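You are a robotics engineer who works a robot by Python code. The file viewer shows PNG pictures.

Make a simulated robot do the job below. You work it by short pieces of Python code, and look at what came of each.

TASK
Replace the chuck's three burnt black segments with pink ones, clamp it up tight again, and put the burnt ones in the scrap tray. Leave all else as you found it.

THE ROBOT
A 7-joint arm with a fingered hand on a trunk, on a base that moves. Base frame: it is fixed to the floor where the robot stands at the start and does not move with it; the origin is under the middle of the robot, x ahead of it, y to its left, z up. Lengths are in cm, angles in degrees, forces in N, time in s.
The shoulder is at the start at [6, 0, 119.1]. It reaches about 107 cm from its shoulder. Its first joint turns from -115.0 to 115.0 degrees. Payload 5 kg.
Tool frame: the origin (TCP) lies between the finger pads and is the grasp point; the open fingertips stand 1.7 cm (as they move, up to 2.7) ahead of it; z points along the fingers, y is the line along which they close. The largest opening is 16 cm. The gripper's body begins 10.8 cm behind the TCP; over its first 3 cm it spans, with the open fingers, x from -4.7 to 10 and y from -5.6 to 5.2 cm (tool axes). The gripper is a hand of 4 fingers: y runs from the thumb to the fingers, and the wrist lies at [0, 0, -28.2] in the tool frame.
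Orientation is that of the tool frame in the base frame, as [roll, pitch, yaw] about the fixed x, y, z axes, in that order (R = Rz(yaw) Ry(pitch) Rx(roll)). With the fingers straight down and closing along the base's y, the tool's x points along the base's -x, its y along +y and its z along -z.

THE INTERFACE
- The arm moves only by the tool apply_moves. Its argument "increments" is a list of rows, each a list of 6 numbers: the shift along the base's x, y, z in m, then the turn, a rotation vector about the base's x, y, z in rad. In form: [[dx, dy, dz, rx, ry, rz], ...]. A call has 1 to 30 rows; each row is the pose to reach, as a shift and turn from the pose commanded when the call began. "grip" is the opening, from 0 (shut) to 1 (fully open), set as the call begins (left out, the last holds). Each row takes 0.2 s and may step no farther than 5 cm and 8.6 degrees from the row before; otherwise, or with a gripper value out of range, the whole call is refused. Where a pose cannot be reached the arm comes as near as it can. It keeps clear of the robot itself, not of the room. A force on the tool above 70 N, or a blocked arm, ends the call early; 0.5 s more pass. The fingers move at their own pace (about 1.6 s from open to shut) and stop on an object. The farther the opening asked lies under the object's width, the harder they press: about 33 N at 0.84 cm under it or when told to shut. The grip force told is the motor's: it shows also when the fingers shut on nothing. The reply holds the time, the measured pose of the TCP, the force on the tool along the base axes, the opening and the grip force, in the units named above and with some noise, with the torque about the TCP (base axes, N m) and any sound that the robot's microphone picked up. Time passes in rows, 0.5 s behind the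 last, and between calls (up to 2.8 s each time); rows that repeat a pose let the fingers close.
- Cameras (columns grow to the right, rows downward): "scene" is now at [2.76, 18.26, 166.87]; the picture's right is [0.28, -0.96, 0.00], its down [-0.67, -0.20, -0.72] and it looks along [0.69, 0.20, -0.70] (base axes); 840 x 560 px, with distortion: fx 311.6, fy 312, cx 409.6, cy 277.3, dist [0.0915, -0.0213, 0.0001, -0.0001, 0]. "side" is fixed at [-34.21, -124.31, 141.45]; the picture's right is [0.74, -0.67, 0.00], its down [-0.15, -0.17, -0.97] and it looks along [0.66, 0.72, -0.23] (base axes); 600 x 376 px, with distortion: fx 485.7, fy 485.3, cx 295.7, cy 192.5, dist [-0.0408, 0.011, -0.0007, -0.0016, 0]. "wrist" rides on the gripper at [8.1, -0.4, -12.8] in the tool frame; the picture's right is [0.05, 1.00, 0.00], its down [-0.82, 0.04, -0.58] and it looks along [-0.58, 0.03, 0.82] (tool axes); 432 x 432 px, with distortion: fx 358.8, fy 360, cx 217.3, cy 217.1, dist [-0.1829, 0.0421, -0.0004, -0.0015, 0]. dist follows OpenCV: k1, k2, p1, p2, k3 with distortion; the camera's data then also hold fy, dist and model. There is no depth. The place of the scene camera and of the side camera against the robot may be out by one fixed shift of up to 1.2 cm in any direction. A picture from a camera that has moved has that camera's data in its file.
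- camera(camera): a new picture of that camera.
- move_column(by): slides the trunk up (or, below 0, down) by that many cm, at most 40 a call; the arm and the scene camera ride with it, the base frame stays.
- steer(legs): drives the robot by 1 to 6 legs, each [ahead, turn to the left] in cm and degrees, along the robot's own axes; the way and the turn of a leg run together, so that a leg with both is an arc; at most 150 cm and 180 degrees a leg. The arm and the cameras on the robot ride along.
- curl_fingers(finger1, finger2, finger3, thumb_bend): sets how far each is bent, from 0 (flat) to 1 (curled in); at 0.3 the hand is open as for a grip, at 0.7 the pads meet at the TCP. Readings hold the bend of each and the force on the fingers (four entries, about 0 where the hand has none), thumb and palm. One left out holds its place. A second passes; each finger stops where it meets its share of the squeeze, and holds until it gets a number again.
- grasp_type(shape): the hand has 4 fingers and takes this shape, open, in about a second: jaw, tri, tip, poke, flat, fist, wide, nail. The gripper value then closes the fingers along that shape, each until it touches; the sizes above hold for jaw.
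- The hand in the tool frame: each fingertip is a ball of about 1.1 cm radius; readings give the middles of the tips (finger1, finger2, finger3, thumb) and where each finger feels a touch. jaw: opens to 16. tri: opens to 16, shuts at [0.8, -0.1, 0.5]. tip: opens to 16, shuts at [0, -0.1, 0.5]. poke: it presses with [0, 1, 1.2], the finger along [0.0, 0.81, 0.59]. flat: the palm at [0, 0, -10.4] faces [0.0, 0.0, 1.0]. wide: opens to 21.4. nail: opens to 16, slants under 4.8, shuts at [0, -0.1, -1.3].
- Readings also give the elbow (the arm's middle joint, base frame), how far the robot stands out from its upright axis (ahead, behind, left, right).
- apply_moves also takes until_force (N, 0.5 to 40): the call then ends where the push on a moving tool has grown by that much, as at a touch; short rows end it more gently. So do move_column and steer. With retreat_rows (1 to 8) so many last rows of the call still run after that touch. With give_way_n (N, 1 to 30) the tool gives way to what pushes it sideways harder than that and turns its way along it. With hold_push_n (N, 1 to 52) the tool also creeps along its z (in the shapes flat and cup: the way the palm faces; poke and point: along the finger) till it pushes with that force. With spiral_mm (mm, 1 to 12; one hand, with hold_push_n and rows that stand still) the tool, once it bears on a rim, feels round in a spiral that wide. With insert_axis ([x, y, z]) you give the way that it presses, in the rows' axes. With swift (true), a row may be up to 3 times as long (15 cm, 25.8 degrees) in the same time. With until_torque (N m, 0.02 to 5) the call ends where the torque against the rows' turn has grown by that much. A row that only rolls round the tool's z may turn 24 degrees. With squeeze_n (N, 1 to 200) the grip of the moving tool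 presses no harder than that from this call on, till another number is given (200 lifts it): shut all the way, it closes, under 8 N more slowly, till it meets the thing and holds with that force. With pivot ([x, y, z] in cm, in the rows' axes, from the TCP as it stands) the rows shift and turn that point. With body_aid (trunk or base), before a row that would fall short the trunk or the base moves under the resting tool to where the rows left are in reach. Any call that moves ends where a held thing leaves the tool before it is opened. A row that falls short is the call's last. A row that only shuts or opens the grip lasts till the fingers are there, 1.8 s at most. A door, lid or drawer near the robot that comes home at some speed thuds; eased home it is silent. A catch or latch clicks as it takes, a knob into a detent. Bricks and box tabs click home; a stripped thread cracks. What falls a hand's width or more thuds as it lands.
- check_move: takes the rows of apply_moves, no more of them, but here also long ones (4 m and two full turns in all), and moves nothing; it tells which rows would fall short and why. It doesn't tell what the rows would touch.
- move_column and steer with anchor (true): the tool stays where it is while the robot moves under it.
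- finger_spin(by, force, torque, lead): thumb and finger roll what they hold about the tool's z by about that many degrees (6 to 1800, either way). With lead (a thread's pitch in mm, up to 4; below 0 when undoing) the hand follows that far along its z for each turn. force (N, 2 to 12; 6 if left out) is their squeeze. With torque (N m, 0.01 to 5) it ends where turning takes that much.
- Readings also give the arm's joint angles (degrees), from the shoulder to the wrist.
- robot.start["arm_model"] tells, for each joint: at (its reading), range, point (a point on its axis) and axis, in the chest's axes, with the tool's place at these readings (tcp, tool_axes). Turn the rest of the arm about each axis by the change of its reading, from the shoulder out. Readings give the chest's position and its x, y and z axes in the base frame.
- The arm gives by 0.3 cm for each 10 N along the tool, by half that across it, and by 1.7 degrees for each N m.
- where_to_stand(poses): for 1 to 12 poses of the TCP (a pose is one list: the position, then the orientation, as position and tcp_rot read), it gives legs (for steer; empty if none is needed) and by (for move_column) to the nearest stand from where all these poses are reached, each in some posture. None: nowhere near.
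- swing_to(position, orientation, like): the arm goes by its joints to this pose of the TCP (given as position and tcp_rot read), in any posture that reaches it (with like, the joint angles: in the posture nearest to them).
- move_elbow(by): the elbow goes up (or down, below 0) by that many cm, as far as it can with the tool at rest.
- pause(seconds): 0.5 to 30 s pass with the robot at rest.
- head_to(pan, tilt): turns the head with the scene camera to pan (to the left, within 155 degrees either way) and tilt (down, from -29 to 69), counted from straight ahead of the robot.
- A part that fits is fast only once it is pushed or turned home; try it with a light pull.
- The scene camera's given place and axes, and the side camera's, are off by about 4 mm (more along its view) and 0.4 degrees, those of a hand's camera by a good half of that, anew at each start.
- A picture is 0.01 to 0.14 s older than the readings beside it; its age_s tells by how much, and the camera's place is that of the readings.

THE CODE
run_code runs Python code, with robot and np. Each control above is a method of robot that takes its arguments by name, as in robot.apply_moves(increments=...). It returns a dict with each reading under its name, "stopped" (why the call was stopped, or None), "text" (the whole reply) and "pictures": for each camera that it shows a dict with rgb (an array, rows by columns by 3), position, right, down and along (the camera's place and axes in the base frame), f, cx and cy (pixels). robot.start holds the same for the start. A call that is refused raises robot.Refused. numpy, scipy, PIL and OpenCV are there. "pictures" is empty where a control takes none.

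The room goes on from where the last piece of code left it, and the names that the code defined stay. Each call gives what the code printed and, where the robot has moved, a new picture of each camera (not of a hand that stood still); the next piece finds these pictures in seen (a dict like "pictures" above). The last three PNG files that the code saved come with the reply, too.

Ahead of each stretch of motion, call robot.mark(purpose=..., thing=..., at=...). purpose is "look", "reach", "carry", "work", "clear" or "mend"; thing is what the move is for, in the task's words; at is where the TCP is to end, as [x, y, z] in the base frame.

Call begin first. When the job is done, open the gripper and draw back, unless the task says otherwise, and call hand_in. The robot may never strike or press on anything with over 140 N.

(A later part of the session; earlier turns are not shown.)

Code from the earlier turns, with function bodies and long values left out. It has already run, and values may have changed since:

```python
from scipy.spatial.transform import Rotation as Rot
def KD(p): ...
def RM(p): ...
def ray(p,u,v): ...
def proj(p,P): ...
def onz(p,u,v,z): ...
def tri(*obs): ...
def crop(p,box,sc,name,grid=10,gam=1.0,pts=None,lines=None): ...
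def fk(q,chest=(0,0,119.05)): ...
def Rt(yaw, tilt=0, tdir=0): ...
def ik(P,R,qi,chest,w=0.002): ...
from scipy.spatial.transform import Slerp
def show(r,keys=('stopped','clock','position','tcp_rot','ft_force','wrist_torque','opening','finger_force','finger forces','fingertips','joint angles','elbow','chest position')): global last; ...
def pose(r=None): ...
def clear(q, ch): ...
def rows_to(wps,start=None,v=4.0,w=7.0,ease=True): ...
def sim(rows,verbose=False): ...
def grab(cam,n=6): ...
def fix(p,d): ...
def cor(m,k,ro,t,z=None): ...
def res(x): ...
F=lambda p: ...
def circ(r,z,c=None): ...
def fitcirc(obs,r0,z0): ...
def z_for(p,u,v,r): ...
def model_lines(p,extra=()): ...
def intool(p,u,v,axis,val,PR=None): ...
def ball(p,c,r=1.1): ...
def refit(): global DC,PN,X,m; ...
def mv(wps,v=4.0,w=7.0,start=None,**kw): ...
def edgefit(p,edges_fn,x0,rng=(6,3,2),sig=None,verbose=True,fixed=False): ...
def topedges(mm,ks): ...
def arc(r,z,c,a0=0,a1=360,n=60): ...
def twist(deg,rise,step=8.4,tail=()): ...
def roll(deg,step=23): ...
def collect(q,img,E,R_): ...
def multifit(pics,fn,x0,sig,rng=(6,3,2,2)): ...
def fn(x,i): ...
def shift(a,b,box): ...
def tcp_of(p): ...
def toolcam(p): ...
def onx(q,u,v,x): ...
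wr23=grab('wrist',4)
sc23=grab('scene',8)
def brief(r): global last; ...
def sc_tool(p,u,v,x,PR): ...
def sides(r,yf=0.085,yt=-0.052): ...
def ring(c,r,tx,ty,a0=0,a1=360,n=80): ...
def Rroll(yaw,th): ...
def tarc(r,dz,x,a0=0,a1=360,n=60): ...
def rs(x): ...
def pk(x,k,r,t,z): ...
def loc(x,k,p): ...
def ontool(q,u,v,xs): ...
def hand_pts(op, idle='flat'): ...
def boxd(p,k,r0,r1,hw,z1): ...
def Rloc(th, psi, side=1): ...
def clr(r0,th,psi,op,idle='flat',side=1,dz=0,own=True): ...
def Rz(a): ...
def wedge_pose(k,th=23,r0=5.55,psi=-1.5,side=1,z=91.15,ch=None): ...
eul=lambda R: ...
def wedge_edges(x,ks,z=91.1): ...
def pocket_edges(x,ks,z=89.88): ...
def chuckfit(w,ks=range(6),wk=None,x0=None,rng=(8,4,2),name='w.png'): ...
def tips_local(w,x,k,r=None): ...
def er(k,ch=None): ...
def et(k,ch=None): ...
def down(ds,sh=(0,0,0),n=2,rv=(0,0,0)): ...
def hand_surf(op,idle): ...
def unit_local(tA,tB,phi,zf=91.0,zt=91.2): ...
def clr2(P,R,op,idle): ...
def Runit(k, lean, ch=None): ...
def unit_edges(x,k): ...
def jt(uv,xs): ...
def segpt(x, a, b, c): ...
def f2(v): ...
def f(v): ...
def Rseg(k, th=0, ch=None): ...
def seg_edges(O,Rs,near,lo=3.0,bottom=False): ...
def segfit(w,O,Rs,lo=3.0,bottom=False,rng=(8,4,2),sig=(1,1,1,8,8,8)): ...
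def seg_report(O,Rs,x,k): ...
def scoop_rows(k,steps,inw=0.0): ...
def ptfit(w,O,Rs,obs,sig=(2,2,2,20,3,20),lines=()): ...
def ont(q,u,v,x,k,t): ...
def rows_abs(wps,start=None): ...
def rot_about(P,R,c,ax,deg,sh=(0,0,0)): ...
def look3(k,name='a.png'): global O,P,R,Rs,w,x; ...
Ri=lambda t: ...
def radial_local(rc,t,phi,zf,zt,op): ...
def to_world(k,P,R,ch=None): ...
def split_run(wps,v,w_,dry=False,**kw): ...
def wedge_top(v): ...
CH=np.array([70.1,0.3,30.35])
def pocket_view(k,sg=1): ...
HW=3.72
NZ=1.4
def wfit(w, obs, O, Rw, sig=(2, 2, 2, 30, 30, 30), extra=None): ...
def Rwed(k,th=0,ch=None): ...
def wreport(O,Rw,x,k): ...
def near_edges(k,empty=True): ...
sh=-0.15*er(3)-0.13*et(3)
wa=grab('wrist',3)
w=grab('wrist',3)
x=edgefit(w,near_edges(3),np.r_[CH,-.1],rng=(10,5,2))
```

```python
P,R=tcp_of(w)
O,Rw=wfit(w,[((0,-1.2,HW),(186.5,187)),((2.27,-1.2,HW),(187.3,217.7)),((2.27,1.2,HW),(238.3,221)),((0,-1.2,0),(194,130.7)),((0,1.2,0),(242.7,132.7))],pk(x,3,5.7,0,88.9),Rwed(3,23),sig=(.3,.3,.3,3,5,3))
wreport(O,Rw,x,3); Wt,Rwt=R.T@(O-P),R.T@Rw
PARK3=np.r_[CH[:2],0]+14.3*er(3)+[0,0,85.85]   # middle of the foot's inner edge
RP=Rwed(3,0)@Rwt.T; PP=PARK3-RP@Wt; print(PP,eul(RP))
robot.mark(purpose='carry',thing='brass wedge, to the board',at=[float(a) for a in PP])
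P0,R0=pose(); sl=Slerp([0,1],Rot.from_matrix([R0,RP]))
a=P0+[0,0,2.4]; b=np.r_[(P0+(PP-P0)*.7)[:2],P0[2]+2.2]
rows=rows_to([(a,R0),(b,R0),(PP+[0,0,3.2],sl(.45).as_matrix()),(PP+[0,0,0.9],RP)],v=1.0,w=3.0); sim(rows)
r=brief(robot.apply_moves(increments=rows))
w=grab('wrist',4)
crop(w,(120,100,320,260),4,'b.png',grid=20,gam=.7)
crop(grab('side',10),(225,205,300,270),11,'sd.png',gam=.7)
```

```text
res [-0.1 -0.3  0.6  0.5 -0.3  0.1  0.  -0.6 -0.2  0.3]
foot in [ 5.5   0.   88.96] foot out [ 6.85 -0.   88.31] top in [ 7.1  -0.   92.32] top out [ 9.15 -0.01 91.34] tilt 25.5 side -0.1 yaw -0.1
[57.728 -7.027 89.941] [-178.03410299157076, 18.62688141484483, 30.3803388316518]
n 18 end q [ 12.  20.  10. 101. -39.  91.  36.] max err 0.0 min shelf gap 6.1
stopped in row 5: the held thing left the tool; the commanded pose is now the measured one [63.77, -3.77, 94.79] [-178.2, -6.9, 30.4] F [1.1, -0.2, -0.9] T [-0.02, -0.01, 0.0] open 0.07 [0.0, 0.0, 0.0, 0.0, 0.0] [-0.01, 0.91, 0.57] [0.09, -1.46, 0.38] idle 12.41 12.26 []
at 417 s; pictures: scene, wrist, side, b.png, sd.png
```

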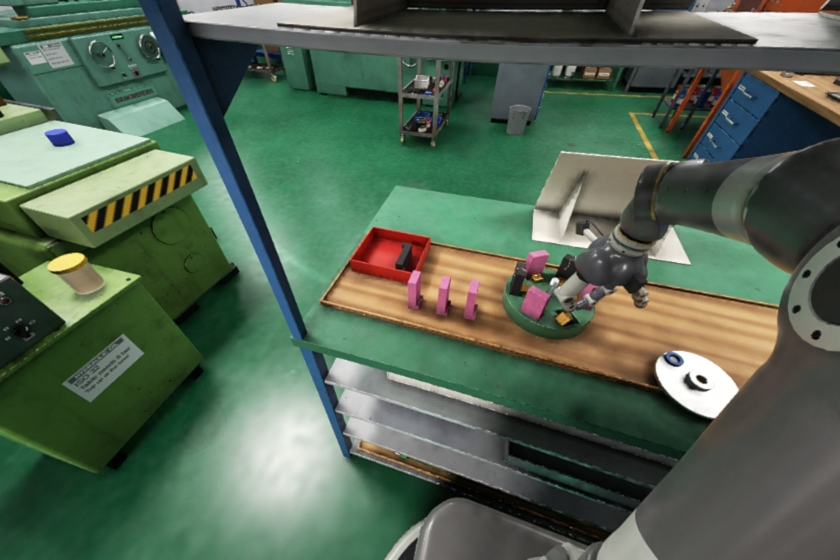

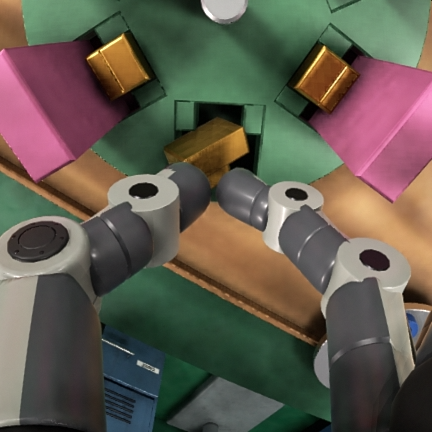

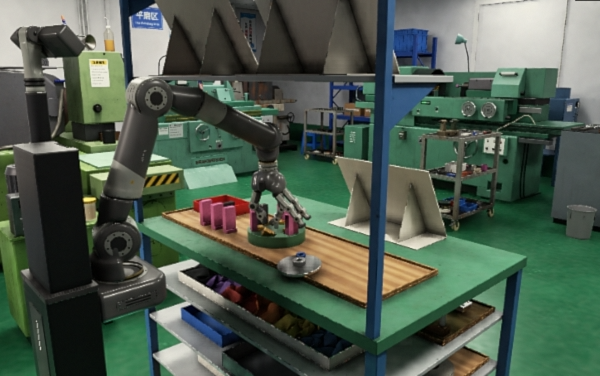

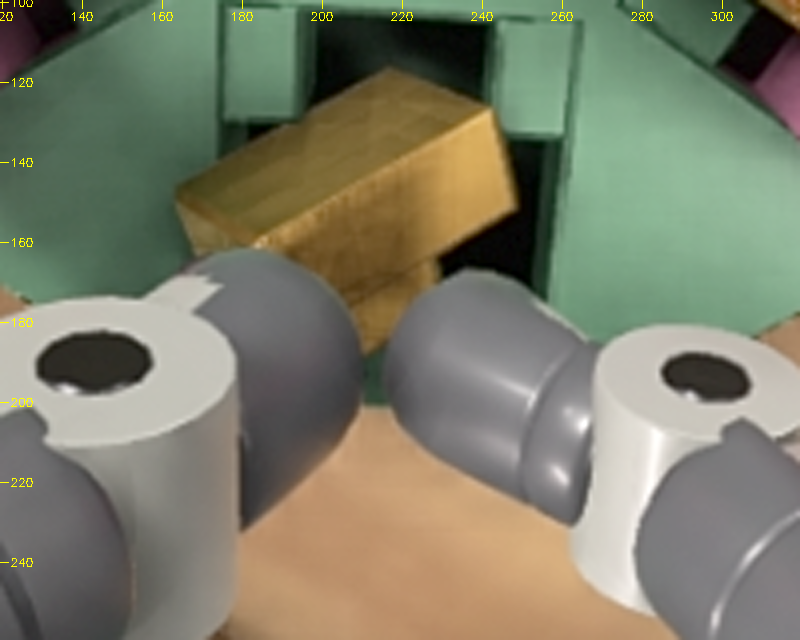

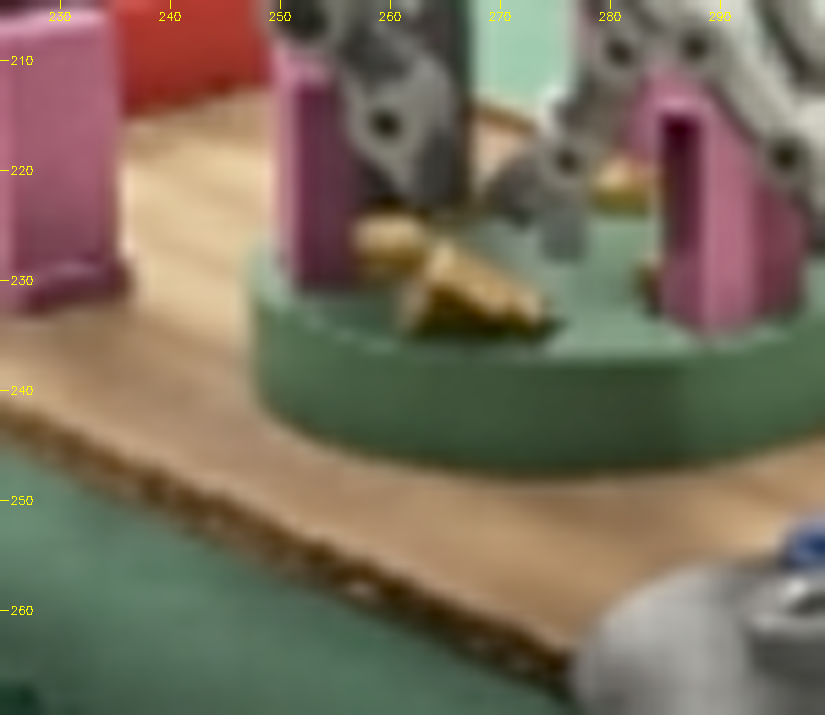

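```python
wF0=w
robot.mark(purpose='mend',thing='brass wedge that slipped and lies across the pocket',at=[63.8,-3.8,97.8])
r=brief(robot.apply_moves(increments=down([-0.6,-1.6,-2.6,-3.0]),grip=0.3))
w=grab('wrist',8); wF1=w; x=edgefit(w,near_edges(3),np.r_[CH,-.1],rng=(10,5,2)); tips_local(w,x,3)
crop(w,(150,85,280,190),8,'b.png',grid=10,gam=.6)
s=grab('scene',16); crop(s,(545,297,590,333),20,'s.png',grid=5,gam=.7)
sd=grab('side',16); crop(sd,(252,220,284,242),28,'sd.png',grid=5,gam=.7)
```

```text
None [63.75, -3.84, 97.93] [-178.2, -6.9, 30.4] F [0.0, 0.0, 0.5] T [-0.02, 0.01, 0.01] open 4.64 [0.0, 0.0, 0.0, 0.0, 0.1] [-0.05, 3.46, 0.66] [0.04, -3.62, 0.38] idle 12.51 12.42 []
edgefit [70.051  0.356 30.607 -0.077] n 231 / 256 med 0.63
finger [ 7.55  3.52 97.25]  thumb [ 7.5  -3.55 97.75]  tcp [63.56 -3.57 97.94] [-178.3   -6.9   30.5]
at 419 s; pictures: scene, wrist, side, b.png, s.png, sd.png
```

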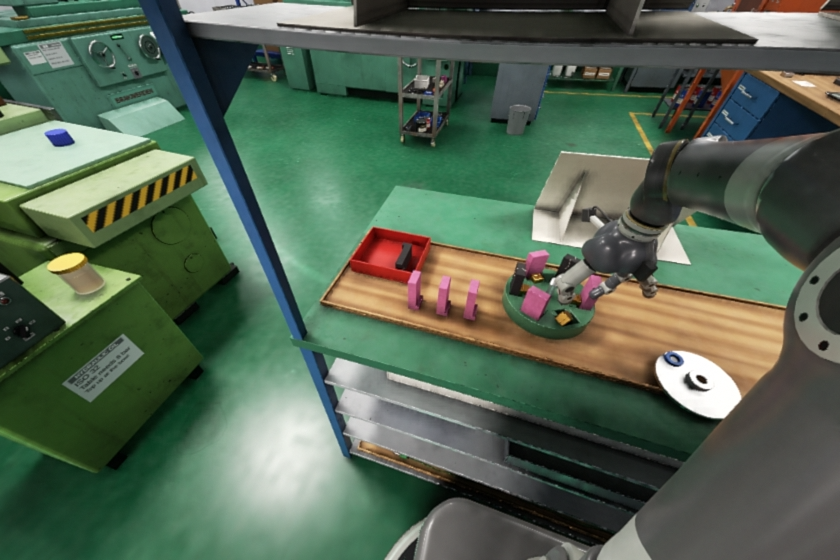

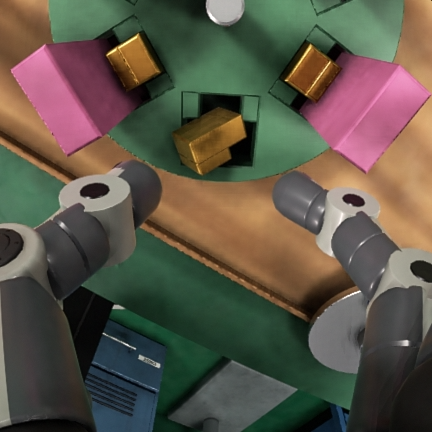

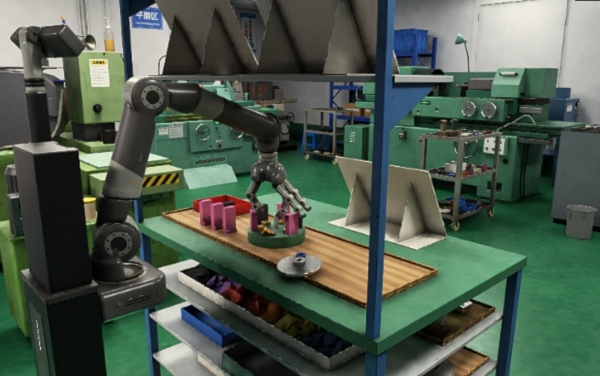

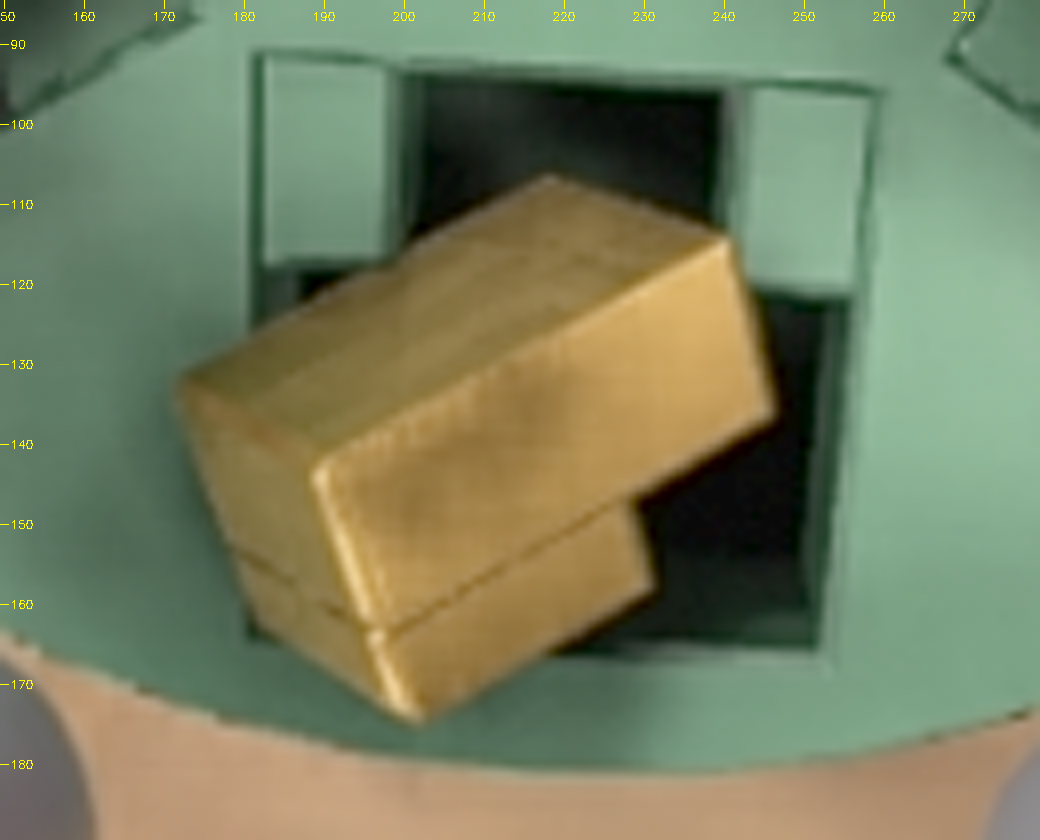

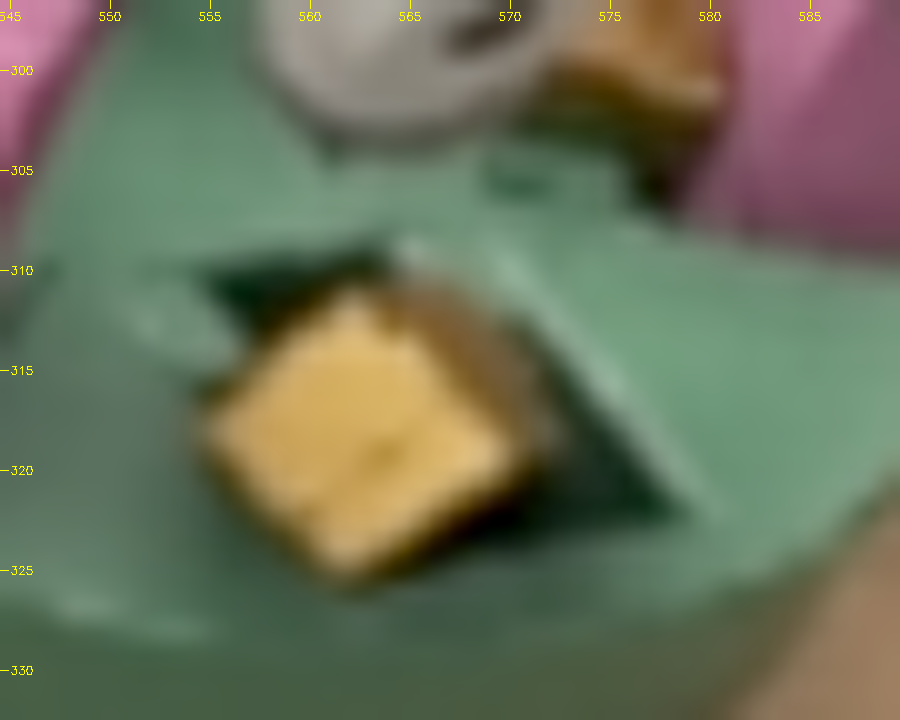

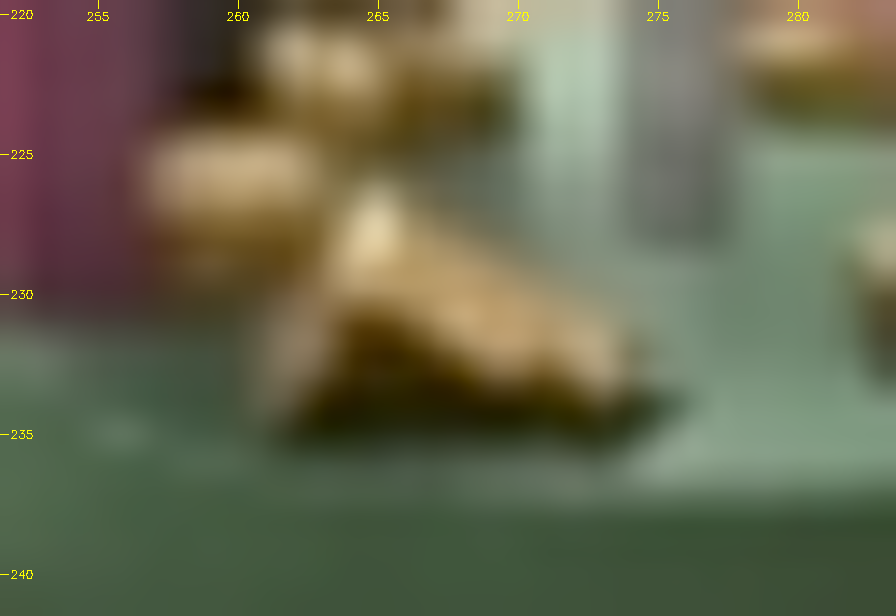

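```python
import inspect
w=grab('wrist',5); sc=grab('scene',5); sd=grab('side',5)
crop(w,(0,0,432,432),2,'a.png',grid=50,gam=.8)
crop(sc,(480,235,640,355),6,'b.png',grid=20,gam=.8)
crop(sd,(235,165,325,255),9,'c.png',grid=20,gam=.8)
```

```text
at 419 s; pictures: a.png, b.png, c.png
```

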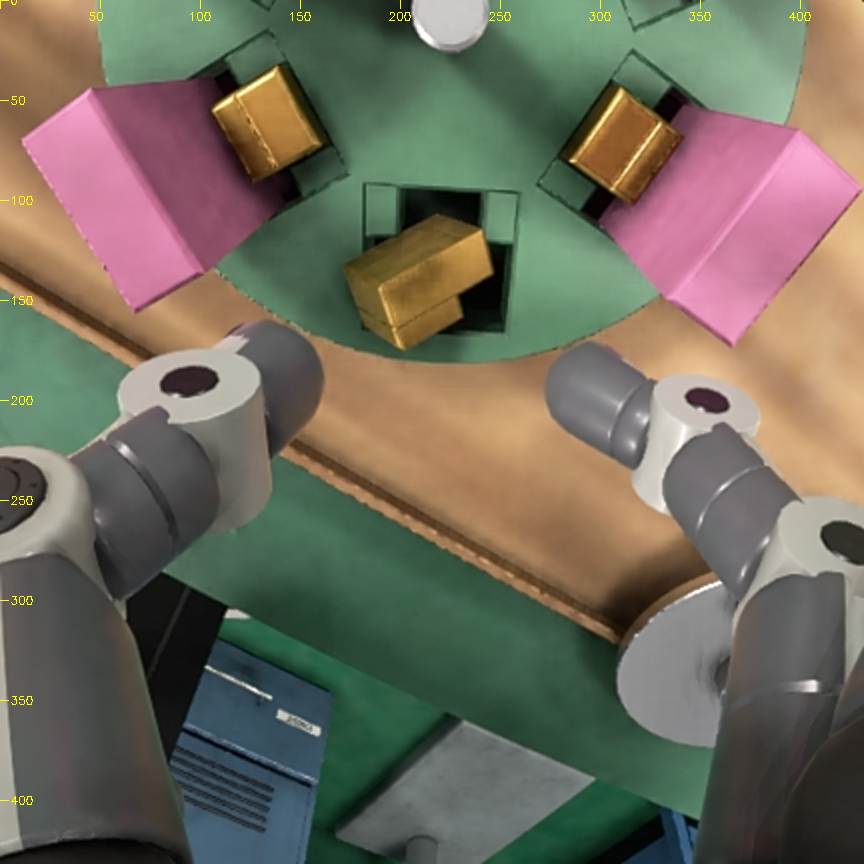

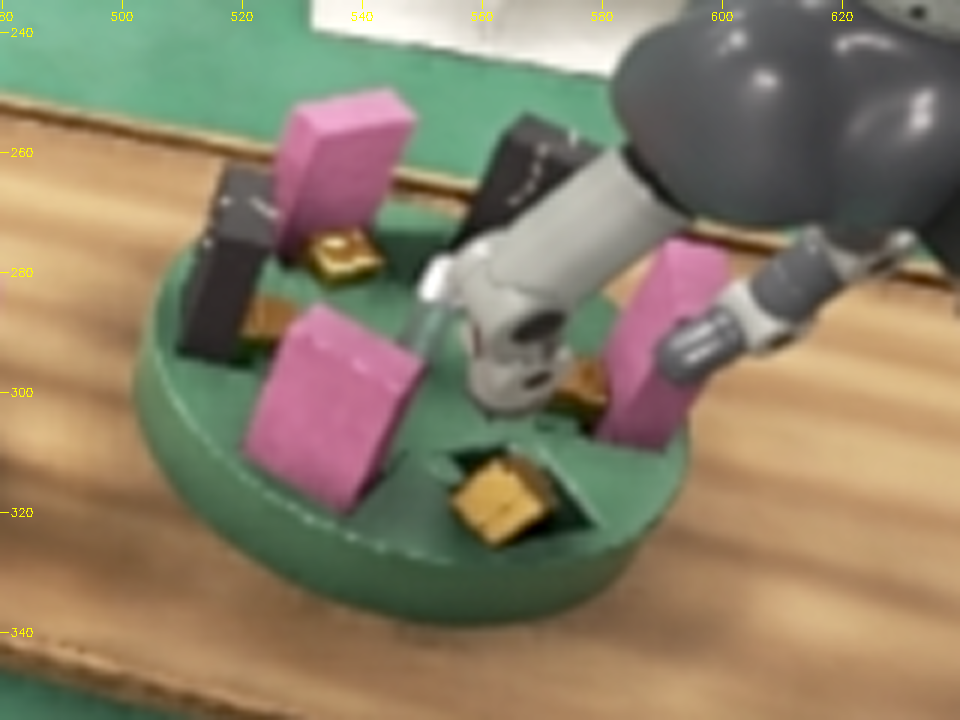

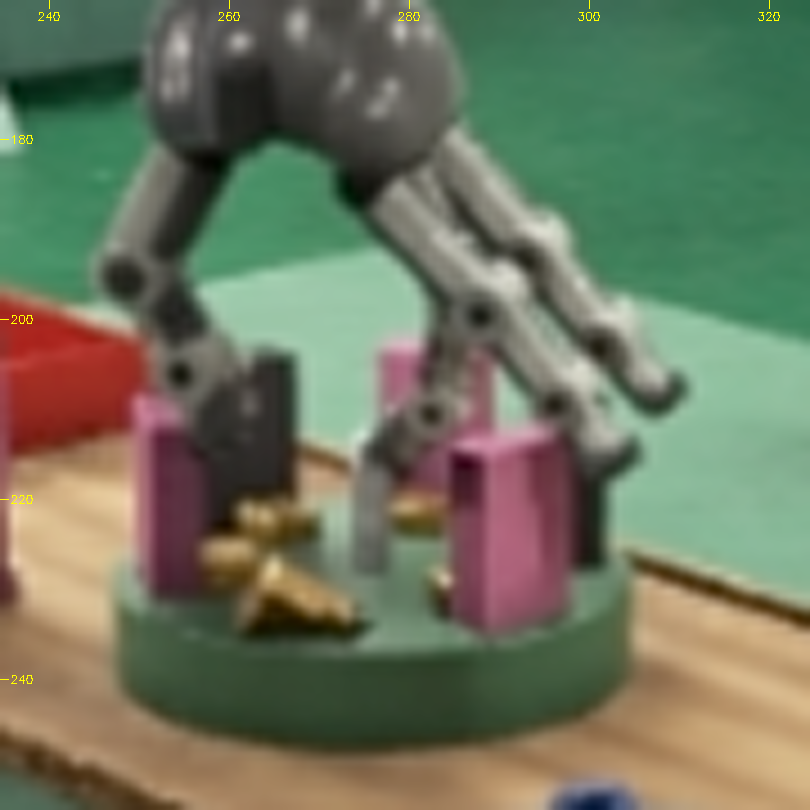

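```python
x=edgefit(w,near_edges(3),np.r_[CH,-.1],rng=(10,5,2))
obs=[((0,1.2,HW),(189,142.5)),((0,1.2,0),(240.5,114)),((1.5,1.2,0),(246.5,136)),((1.5,1.2,NZ),(228.5,147.5)),((2.27,1.2,NZ),(231.5,158)),((2.27,1.2,HW),(202,175.5)),((0,-1.2,HW),(171,132)),((0,-1.2,0),(218.5,106.3)),((2.27,-1.2,HW),(181,162.5))]
Rw0=Rot.from_rotvec(er(3,x)*np.radians(55)).as_matrix()@Rwed(3,0,x)
O0=pk(x,3,6.3,0.7,89.2)
O,Rw=wfit(w,obs,O0,Rw0,sig=(5,5,5,90,90,90))
wreport(O,Rw,x,3)
WV=[(0,0),(1.5,0),(1.5,NZ),(2.27,NZ),(2.27,HW),(0,HW)]
def wlines(O,Rw):
    L=[[O+Rw@[a,b,c] for a,c in WV+WV[:1]] for b in(1.2,-1.2)]+[[O+Rw@[a,1.2,c],O+Rw@[a,-1.2,c]] for a,c in WV]
    return L
for b in (1.2,-1.2):
    for a,c in WV: print(b,a,c,loc(x,3,O+Rw@[a,b,c]-[0,0,x[3]]))
crop(w,(150,80,280,200),7,'a.png',grid=10,gam=.7,lines=[proj(F(w),np.array(l)) for l in wlines(O,Rw)])
crop(sc,(540,295,590,340),16,'b.png',grid=10,gam=.8,lines=[proj(F(sc),np.array(l)) for l in wlines(O,Rw)])
crop(sd,(250,215,290,245),20,'c.png',grid=10,gam=.8,lines=[proj(F(sd),np.array(l)) for l in wlines(O,Rw)])
```

```text
edgefit [70.047  0.354 30.62  -0.063] n 229 / 256 med 0.7
res [ 0.7  0.3  0.6  0.4 -0.2  0.2  0.  -1.  -0.1 -0.8 -1.1  0.1 -0.7  0.2
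  0.2  0.1  0.6  0.5]
foot in [ 5.64  0.62 89.39] foot out [ 7.04  1.05 89.07] top in [ 6.98 -2.24 91.37] top out [ 9.1  -1.58 90.88] tilt 34.1 side -50.1 yaw 16.9
1.2 0 0 [ 5.65  1.3  90.37]
1.2 1.5 0 [ 7.05  1.74 90.06]
1.2 1.5 1.4 [ 7.56  0.66 90.8 ]
1.2 2.27 1.4 [ 8.27  0.89 90.63]
1.2 2.27 3.72 [ 9.11 -0.89 91.87]
1.2 0 3.72 [ 6.99 -1.55 92.35]
-1.2 0 0 [ 5.63 -0.07 88.41]
-1.2 1.5 0 [ 7.03  0.37 88.09]
-1.2 1.5 1.4 [ 7.53 -0.71 88.83]
-1.2 2.27 1.4 [ 8.25 -0.48 88.67]
-1.2 2.27 3.72 [ 9.09 -2.27 89.9 ]
-1.2 0 3.72 [ 6.97 -2.92 90.38]
at 419 s; pictures: a.png, b.png, c.png
```

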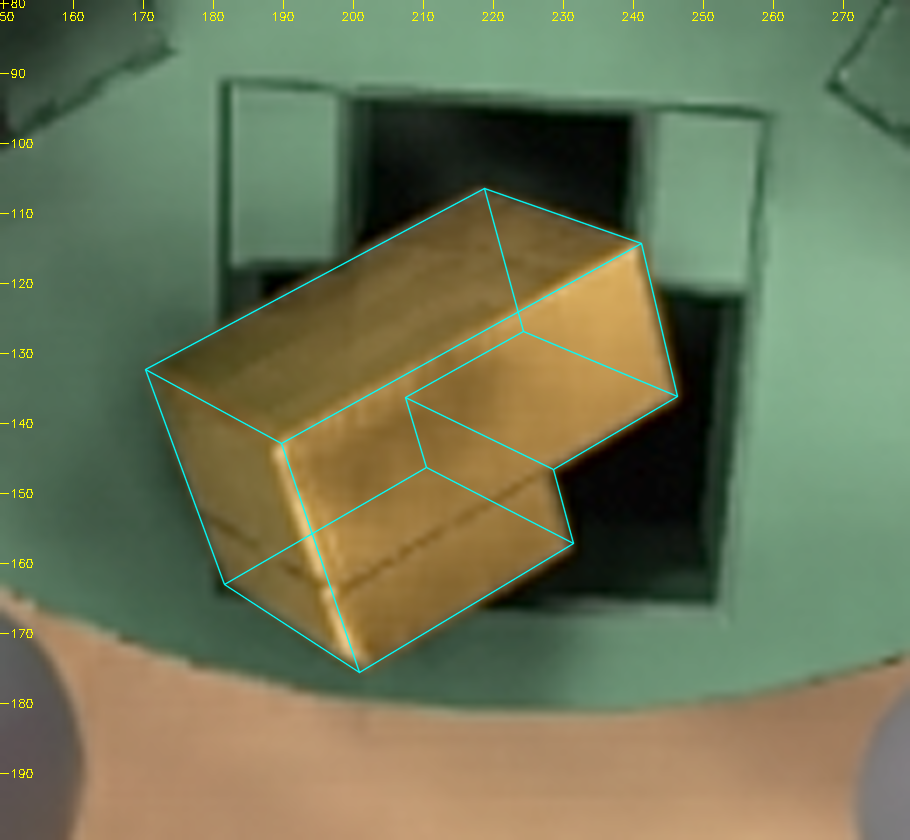

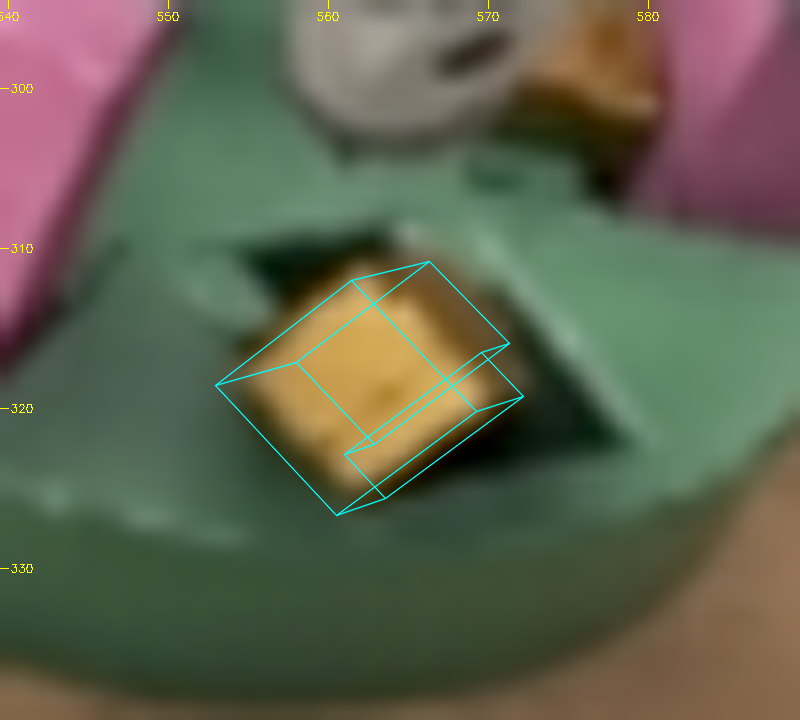

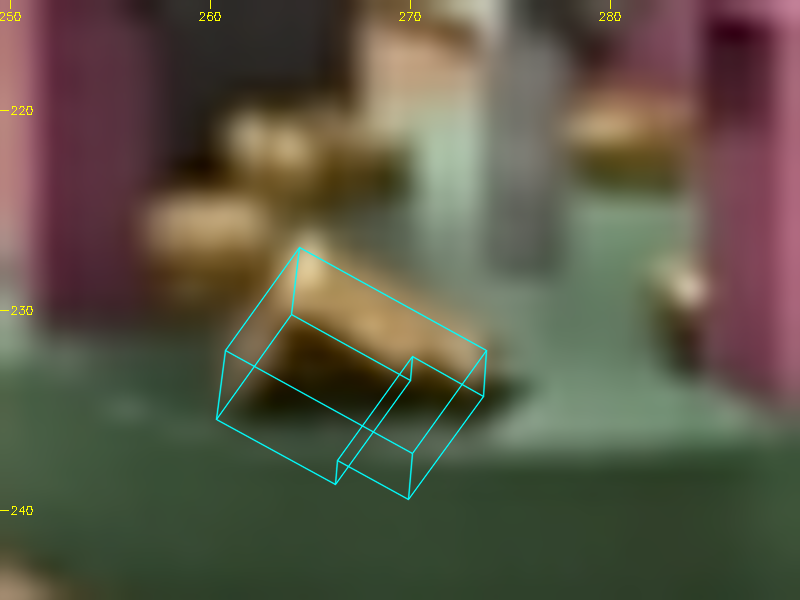

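```python
import linecache
ks=[k for k in linecache.cache if not k.startswith('/')]
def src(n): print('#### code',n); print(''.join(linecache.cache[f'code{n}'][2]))
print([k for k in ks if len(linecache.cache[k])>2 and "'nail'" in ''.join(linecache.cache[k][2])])
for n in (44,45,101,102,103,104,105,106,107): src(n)
```

```text
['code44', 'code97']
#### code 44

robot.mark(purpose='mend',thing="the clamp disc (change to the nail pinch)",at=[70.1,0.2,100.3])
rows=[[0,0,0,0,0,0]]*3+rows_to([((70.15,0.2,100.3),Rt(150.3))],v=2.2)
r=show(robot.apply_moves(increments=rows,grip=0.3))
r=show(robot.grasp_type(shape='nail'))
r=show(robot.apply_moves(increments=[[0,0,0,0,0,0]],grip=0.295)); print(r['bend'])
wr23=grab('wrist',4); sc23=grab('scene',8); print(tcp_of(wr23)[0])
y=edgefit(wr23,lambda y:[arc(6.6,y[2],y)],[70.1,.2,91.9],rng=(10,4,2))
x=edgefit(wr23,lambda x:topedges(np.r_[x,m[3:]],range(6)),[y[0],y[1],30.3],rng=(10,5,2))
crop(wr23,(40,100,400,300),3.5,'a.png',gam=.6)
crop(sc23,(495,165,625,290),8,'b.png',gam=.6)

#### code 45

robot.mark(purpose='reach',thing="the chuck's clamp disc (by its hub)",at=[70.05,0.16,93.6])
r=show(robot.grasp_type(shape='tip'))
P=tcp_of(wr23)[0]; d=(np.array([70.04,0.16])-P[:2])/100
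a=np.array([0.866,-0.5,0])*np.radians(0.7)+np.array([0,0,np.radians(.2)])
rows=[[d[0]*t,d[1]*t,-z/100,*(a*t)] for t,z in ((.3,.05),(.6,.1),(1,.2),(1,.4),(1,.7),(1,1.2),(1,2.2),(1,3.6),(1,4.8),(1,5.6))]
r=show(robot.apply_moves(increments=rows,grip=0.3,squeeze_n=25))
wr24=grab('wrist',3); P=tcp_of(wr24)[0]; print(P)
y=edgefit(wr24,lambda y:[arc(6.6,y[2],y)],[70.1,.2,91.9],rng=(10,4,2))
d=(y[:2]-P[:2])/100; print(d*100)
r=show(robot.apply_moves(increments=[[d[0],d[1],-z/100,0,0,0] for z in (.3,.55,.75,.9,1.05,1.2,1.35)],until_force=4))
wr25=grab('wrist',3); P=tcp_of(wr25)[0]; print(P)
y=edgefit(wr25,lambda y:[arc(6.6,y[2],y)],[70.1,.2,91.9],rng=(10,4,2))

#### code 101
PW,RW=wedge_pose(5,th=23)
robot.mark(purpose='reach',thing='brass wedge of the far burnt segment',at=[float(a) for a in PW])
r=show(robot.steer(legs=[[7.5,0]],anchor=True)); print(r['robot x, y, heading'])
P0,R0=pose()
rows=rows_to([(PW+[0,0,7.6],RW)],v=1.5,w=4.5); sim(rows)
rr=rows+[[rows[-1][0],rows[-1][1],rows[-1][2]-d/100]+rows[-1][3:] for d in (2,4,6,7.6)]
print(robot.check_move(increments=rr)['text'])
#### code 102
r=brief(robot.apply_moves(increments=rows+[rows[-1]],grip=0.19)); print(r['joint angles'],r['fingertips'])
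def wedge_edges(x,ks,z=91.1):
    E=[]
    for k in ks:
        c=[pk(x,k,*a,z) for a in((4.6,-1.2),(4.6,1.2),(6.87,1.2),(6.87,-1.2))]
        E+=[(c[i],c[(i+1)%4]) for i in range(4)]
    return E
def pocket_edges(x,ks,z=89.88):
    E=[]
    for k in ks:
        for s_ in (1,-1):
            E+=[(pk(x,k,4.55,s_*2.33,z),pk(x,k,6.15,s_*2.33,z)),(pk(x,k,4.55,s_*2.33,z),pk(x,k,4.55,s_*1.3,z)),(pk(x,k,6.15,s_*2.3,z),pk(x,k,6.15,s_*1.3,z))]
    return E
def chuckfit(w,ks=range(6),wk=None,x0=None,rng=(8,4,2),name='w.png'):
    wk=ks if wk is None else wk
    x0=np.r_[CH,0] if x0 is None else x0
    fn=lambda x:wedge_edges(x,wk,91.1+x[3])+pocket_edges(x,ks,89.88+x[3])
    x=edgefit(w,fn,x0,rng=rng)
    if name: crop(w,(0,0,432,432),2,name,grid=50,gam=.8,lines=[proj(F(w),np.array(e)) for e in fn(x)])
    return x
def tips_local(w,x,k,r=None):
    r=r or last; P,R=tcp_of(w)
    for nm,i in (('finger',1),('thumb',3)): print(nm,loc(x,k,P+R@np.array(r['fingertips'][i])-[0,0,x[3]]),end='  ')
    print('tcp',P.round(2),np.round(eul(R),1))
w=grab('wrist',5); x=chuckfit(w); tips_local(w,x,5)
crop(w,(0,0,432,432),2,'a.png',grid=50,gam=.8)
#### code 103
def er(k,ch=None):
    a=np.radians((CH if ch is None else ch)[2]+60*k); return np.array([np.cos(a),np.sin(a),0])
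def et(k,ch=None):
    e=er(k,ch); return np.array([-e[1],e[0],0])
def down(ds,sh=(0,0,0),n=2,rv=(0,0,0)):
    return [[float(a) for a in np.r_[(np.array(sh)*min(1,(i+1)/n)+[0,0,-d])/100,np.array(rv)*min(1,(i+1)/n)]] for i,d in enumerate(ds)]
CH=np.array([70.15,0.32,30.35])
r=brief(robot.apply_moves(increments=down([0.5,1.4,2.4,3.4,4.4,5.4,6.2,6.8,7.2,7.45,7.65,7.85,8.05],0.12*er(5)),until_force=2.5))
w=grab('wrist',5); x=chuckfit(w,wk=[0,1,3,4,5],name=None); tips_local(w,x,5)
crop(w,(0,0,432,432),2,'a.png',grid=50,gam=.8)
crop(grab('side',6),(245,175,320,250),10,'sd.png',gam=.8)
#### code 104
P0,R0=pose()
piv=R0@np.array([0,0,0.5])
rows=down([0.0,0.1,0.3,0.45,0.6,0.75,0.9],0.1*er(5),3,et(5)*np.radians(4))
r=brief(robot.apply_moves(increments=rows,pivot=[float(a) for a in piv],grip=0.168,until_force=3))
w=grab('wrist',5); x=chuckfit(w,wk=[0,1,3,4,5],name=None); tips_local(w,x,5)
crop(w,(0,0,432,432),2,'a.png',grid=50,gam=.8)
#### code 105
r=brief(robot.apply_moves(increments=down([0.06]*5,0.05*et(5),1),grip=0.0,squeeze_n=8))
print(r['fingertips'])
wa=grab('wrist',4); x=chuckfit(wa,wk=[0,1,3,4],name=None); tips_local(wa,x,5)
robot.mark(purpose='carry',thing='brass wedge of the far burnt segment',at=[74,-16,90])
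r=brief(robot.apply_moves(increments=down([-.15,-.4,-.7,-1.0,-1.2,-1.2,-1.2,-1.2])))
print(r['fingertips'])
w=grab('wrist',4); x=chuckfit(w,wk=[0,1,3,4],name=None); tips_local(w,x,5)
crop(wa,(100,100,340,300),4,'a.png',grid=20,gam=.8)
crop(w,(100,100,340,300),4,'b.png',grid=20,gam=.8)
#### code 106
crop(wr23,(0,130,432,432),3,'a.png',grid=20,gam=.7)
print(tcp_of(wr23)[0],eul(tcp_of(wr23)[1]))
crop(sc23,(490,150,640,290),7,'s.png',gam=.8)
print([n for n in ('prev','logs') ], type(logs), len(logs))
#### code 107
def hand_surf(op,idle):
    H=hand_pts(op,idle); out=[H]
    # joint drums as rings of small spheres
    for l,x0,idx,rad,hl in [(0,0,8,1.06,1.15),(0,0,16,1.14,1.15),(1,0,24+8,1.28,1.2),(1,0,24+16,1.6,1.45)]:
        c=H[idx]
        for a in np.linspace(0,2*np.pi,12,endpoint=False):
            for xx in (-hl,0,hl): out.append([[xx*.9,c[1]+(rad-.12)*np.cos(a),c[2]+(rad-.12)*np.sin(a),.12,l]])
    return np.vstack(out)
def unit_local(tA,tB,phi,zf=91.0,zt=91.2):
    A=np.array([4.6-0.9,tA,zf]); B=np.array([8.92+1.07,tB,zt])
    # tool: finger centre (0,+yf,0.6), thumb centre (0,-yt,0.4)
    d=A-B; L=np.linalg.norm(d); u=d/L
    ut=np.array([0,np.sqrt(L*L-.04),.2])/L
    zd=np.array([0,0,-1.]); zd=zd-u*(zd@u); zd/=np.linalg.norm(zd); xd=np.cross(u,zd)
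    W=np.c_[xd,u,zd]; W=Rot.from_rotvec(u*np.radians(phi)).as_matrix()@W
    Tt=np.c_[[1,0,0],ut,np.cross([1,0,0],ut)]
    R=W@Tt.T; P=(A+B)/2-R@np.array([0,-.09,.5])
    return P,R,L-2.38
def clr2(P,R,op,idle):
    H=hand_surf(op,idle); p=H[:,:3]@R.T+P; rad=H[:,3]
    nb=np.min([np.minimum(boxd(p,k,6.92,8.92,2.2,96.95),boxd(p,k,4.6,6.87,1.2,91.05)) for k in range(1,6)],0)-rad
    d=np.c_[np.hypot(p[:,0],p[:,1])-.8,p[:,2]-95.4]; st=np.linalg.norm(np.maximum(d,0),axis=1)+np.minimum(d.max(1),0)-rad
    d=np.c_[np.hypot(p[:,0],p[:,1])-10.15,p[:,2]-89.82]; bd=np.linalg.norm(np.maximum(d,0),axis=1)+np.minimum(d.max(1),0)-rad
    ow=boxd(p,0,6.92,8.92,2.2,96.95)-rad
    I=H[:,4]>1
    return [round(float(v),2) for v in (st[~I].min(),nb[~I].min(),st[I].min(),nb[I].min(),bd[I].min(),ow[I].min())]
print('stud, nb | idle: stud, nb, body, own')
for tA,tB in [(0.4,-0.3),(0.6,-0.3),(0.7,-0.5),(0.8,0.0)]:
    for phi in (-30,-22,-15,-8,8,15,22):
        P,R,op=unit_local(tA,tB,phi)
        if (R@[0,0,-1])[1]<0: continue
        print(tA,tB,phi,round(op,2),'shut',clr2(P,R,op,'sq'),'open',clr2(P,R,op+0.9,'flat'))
at 419 s; pictures: none, as the robot has not moved
```

```python
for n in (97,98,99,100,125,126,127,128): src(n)
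crop(wr23,(0,130,432,432),2.5,'a.png',grid=20,gam=.7)
crop(wF1,(0,130,432,432),2.5,'b.png',grid=20,gam=.7)
crop(sc23,(490,150,640,290),7,'s.png',gam=.8)
```

```text
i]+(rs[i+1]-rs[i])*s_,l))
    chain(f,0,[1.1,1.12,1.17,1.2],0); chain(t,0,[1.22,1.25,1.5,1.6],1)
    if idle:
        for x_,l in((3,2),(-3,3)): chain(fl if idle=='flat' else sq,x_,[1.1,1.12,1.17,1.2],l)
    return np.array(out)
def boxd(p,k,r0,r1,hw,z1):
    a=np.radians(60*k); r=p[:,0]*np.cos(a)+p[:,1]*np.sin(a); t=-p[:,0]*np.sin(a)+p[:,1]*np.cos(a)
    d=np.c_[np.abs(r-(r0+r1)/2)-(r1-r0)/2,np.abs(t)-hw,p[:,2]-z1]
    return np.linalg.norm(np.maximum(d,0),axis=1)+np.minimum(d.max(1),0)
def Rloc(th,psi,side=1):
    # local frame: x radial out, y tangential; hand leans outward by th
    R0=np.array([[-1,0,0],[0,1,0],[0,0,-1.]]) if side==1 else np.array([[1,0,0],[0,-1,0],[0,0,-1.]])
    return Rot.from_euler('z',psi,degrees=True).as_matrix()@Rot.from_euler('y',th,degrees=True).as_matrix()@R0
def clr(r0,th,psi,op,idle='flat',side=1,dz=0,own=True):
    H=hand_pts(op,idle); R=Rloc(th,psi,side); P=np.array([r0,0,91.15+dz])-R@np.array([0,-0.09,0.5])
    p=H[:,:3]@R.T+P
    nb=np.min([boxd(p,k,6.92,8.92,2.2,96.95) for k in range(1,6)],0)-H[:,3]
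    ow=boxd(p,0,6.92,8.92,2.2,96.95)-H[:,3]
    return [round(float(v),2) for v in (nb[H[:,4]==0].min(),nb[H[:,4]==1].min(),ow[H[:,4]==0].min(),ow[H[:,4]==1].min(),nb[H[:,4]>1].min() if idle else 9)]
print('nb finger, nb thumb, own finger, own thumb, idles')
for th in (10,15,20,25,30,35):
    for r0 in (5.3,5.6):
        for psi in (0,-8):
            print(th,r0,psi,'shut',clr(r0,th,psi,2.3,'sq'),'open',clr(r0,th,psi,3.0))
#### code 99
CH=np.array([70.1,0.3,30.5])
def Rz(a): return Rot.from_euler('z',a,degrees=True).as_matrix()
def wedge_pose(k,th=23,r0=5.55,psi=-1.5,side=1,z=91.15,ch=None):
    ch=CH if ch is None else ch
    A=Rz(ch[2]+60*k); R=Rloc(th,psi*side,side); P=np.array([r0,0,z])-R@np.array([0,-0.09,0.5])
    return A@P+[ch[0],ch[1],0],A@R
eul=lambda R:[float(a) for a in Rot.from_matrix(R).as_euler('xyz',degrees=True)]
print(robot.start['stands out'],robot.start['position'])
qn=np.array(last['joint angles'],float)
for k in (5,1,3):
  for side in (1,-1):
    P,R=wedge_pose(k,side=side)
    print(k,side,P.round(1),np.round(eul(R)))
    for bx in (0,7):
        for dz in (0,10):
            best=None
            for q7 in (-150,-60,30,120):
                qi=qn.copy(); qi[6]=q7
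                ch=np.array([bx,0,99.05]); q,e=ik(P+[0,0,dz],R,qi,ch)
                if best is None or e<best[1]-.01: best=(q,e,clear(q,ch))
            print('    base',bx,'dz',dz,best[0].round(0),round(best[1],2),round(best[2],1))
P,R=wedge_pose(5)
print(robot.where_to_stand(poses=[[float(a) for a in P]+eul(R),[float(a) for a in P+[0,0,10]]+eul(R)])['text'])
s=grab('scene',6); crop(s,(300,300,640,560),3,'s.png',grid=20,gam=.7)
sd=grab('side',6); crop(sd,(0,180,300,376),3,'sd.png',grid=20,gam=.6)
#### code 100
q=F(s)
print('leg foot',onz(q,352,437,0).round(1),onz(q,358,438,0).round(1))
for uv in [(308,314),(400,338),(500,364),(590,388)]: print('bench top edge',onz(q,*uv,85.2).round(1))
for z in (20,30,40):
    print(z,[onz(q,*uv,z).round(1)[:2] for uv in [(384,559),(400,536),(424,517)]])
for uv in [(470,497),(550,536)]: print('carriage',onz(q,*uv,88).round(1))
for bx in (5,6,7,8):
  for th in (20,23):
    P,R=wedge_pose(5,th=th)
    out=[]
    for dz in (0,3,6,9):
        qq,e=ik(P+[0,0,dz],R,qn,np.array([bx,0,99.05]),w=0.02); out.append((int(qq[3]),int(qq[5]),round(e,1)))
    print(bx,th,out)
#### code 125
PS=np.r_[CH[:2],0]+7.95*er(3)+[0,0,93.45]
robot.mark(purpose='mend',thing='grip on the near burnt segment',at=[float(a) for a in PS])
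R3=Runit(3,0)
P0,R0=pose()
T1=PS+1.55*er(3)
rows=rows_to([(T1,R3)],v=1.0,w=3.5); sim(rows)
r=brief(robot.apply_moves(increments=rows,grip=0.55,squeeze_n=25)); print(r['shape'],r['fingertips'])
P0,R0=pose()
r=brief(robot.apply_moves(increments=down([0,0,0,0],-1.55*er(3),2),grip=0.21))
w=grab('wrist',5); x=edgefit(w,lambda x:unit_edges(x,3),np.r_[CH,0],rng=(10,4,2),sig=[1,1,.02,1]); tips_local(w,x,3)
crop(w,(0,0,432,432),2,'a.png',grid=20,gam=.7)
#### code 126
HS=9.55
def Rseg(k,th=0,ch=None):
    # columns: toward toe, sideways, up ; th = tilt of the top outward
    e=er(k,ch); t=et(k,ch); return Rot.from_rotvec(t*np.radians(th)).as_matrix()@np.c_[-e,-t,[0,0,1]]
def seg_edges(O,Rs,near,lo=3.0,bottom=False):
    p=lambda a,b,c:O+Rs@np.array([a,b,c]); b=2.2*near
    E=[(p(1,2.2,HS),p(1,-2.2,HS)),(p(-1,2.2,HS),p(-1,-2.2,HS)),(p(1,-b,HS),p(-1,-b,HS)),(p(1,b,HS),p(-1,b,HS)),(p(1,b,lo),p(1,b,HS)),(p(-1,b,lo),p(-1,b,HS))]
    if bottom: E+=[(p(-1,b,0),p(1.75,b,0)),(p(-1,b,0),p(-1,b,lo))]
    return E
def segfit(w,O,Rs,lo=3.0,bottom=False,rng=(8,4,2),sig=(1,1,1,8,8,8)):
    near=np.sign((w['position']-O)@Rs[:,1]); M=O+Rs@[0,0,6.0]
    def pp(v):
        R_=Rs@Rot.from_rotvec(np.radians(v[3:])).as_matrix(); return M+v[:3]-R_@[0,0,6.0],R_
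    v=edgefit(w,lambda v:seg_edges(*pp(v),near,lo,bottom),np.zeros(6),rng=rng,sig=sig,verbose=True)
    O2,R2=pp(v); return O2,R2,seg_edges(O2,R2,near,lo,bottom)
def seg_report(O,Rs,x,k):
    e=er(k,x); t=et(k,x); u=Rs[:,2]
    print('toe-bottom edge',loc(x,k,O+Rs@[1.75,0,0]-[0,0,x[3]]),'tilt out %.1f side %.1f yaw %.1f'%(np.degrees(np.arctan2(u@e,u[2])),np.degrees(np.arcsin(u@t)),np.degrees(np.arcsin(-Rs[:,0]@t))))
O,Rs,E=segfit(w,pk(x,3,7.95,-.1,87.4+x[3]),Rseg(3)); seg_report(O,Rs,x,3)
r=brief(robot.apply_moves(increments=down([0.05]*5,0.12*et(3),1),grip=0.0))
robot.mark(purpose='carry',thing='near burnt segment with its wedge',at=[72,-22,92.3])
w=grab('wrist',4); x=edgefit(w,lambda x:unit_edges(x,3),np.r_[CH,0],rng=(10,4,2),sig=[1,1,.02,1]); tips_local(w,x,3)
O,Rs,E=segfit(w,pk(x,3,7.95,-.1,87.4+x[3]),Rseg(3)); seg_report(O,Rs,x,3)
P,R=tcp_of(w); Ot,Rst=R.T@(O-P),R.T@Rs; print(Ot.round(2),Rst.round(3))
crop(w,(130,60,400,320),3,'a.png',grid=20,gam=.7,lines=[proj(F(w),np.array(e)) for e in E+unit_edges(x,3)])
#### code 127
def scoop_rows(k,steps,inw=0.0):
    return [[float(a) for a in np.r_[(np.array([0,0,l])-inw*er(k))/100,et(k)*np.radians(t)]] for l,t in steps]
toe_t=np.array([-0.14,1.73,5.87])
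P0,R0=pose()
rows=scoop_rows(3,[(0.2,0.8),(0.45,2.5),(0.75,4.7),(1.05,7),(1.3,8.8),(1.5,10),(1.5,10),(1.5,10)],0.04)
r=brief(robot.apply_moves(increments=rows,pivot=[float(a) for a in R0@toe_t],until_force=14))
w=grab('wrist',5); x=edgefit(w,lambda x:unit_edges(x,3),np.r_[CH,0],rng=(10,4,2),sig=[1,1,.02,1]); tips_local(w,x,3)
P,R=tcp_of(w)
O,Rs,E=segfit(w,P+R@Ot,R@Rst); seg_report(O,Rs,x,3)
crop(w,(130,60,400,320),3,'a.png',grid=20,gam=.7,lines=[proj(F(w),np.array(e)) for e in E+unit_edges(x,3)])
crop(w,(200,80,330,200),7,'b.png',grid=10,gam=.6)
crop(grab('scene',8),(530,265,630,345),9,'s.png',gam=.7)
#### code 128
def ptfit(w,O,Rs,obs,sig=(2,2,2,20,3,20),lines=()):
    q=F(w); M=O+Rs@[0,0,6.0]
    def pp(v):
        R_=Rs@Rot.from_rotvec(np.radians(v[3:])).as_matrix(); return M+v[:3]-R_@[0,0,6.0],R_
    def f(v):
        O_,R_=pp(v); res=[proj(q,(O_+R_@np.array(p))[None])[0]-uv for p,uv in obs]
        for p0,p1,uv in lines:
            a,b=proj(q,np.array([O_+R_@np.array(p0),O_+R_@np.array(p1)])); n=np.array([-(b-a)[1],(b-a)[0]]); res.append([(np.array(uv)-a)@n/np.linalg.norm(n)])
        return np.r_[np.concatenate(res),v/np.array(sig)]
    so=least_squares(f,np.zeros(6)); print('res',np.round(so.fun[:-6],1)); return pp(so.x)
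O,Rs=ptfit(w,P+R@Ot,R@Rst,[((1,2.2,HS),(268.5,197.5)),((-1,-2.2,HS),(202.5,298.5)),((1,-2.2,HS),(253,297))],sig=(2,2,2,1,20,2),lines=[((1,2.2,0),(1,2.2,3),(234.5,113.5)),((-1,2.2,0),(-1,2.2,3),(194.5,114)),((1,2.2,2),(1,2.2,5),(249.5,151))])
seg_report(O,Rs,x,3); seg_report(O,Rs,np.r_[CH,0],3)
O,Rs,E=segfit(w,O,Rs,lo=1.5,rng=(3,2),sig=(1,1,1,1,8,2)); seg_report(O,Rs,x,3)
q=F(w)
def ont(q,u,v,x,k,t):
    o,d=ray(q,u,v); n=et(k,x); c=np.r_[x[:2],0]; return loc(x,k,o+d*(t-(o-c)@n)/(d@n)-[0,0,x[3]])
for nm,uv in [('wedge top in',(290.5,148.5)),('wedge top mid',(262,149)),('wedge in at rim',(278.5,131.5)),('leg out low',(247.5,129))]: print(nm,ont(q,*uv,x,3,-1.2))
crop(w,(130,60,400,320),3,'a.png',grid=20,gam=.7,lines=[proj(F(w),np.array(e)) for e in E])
at 419 s; pictures: a.png, b.png, s.png
```

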